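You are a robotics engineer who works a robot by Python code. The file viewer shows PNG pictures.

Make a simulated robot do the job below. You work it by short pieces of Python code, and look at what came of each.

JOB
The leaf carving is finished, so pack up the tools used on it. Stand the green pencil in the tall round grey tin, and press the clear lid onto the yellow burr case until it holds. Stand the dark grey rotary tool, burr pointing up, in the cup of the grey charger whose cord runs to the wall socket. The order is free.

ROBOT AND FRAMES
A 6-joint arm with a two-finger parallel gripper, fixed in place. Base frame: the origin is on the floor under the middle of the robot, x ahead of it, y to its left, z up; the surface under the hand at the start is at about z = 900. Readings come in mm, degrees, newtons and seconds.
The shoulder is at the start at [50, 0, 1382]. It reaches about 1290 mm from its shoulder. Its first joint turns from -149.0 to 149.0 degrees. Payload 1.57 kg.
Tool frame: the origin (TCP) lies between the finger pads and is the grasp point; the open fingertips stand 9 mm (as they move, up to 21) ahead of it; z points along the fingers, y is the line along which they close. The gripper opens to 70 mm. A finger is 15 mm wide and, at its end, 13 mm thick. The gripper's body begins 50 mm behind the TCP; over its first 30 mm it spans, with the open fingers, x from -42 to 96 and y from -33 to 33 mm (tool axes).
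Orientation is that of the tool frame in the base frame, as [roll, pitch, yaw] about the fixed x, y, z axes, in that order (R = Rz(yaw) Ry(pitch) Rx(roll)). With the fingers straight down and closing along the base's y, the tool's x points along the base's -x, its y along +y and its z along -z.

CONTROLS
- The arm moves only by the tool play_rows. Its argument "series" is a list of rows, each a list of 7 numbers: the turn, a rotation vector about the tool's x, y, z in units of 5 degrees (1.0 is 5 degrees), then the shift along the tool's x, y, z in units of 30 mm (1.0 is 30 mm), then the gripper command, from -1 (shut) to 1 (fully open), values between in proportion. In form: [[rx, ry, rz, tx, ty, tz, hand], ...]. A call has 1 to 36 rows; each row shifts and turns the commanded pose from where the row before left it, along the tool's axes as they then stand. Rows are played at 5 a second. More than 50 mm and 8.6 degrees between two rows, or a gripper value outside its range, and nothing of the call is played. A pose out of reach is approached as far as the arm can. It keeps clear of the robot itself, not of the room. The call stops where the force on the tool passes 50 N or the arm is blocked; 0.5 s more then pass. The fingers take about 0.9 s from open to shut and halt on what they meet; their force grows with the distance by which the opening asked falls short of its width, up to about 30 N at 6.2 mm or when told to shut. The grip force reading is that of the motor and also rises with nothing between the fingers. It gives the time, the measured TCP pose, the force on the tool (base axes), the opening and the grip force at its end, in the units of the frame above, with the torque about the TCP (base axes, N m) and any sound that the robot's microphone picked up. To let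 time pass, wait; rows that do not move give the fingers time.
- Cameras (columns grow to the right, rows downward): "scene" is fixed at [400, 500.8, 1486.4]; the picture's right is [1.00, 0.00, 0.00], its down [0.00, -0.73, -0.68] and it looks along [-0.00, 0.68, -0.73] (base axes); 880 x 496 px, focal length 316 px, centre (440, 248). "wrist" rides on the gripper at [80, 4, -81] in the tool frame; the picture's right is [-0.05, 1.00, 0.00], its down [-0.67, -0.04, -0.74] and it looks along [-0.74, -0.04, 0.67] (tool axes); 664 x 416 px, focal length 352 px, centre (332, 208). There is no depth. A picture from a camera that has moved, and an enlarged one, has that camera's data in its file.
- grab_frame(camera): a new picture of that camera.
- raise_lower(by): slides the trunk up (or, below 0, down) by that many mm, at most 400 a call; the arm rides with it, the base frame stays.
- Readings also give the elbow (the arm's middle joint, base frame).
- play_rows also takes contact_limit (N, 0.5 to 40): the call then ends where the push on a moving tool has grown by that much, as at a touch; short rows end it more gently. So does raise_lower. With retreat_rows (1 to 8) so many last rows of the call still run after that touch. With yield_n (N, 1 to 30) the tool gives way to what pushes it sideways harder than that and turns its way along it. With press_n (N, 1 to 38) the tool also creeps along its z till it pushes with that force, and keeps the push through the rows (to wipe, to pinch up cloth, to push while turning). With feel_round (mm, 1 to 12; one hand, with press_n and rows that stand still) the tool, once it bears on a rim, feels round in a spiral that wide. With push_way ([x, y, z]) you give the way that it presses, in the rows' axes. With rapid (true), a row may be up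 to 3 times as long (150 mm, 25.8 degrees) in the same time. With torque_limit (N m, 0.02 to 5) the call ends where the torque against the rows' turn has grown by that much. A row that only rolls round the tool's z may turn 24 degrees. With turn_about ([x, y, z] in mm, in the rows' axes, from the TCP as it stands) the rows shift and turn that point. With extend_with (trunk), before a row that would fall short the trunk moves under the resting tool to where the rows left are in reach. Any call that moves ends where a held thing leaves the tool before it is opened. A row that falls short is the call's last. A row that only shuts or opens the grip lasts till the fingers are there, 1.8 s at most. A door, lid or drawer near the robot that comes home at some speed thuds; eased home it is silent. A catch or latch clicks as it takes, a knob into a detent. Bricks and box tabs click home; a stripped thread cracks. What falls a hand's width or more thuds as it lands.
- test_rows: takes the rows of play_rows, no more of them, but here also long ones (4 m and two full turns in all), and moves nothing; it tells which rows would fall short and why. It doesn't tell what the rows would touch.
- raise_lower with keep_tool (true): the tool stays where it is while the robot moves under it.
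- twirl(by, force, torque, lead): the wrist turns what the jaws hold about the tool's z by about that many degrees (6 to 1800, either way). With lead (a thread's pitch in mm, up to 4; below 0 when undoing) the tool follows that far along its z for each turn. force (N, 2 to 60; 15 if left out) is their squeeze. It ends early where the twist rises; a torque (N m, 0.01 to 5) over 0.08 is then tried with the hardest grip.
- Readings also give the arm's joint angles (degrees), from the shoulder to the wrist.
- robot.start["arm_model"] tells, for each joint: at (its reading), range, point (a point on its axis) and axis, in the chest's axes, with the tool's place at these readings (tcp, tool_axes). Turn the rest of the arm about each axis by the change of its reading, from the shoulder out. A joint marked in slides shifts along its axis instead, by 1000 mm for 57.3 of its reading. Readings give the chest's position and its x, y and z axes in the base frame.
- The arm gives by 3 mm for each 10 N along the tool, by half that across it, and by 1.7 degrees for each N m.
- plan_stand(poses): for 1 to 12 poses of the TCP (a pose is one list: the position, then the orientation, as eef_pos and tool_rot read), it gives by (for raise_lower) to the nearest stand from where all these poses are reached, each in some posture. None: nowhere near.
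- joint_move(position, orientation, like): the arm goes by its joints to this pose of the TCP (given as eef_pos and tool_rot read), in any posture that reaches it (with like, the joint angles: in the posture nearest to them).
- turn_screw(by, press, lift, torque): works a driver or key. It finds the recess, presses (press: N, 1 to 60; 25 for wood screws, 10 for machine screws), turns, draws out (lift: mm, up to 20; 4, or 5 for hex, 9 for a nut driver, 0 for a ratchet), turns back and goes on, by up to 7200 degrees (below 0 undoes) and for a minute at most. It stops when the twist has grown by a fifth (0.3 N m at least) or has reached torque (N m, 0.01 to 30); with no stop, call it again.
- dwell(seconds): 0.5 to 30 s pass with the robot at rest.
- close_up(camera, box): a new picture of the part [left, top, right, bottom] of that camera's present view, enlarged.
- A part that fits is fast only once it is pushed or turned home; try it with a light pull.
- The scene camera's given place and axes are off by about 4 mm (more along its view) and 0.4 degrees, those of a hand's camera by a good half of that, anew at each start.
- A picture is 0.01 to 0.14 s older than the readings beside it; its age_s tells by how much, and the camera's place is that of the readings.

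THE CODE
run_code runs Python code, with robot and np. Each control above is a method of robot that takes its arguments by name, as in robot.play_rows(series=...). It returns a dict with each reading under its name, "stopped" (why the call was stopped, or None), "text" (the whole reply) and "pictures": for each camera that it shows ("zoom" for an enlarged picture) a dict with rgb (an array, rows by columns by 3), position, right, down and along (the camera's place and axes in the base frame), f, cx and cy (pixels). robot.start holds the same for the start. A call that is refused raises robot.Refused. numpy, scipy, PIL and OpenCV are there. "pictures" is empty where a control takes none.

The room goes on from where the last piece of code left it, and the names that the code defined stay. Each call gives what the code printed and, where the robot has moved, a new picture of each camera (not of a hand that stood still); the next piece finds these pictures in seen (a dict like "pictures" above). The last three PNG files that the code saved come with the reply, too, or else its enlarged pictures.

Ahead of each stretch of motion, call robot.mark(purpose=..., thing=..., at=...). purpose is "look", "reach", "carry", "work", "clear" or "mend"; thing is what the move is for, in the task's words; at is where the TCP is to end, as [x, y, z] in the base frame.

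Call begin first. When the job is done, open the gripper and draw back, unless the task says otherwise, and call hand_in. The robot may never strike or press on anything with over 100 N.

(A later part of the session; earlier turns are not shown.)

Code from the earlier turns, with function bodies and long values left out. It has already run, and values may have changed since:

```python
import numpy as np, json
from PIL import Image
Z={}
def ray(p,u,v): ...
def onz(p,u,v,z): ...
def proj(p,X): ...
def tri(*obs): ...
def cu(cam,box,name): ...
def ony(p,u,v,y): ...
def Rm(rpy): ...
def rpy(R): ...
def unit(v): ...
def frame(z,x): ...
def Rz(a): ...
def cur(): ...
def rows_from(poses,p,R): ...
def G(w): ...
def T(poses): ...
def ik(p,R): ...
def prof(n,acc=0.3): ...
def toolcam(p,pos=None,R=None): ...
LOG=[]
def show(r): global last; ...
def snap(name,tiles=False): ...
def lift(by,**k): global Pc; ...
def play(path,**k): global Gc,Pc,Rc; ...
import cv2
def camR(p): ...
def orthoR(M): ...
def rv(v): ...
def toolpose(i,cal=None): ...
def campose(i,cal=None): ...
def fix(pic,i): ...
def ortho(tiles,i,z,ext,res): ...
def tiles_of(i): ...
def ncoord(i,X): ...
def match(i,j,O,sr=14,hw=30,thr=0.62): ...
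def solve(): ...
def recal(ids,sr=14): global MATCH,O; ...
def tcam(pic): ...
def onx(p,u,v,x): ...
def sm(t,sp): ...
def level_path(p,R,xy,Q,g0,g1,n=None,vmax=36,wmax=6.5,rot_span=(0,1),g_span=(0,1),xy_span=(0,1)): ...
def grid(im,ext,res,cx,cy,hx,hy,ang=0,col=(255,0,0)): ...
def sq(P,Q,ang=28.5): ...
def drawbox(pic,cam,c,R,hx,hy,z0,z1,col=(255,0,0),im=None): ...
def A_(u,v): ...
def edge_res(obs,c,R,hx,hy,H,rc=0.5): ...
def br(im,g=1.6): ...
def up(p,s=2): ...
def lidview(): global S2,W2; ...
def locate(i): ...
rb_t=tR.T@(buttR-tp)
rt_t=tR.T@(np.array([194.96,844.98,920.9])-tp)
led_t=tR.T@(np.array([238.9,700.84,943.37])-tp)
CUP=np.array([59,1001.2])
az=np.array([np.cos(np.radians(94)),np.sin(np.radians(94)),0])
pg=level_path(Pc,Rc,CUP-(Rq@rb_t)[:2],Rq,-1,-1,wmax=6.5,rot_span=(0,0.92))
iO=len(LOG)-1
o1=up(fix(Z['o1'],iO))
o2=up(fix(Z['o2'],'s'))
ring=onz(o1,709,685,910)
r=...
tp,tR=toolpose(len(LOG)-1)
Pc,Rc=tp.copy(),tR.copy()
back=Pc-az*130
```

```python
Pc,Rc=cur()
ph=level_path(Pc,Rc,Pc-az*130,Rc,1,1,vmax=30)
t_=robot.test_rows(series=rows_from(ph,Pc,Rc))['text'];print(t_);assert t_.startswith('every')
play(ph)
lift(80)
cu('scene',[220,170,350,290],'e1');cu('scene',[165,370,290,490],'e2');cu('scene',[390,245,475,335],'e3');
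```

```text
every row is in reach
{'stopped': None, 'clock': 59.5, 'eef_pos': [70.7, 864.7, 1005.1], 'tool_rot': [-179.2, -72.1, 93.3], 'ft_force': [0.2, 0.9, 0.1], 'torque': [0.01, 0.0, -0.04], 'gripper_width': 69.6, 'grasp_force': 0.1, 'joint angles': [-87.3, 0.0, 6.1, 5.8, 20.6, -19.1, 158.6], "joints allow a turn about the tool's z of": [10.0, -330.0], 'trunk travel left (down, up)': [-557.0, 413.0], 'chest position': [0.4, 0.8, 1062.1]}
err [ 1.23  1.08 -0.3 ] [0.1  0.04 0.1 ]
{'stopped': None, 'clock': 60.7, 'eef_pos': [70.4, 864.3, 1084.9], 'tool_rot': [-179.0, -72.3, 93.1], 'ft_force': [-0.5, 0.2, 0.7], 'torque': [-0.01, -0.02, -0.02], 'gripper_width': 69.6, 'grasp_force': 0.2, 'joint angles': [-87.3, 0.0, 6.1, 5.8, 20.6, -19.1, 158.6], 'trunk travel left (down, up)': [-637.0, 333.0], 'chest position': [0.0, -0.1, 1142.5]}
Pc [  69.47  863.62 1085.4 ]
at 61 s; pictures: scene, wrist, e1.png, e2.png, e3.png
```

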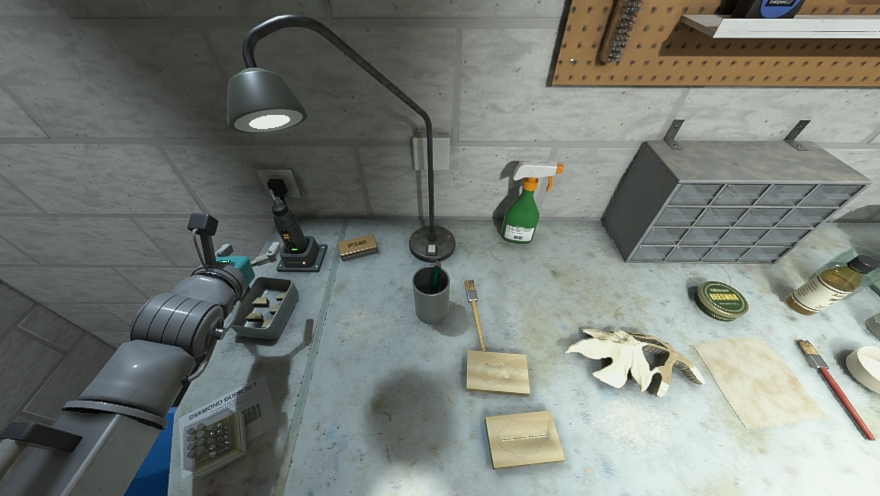

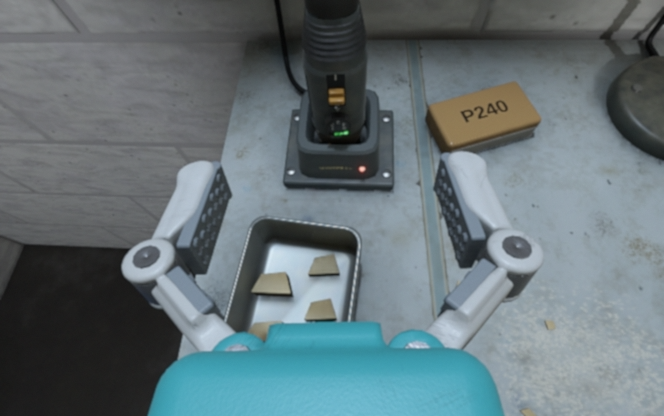

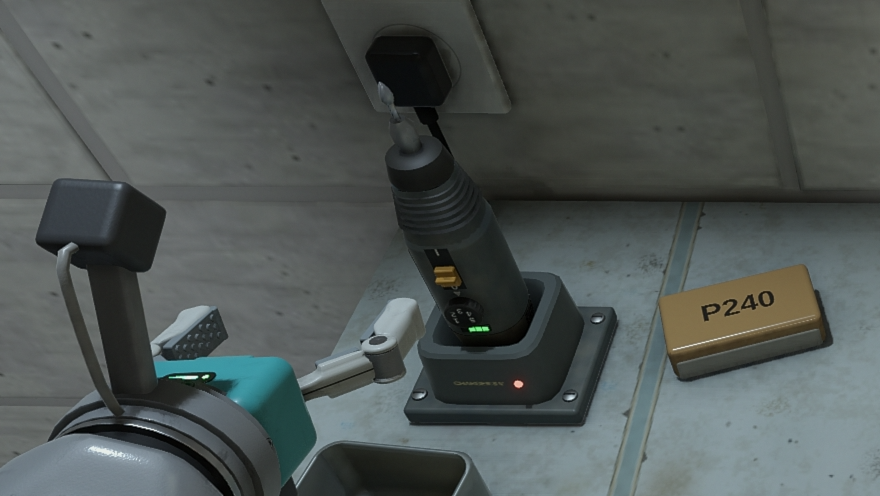

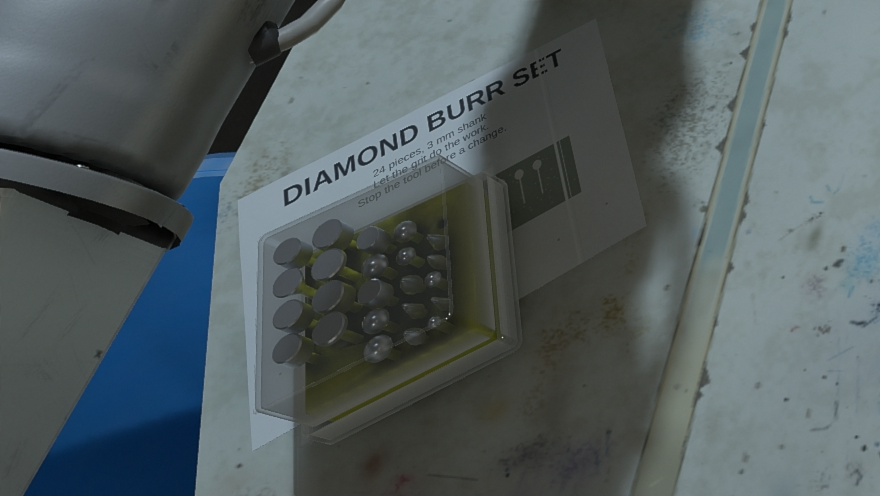

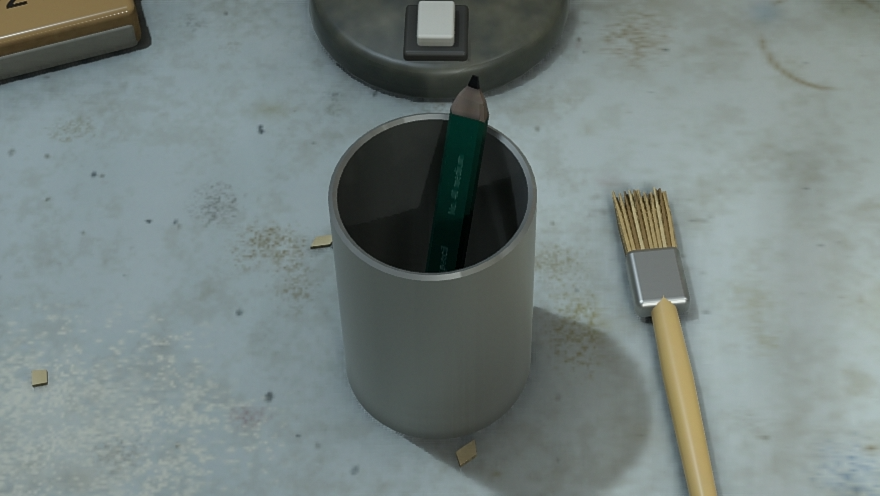

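Request:
hand_in()

```text
Handed in.
```

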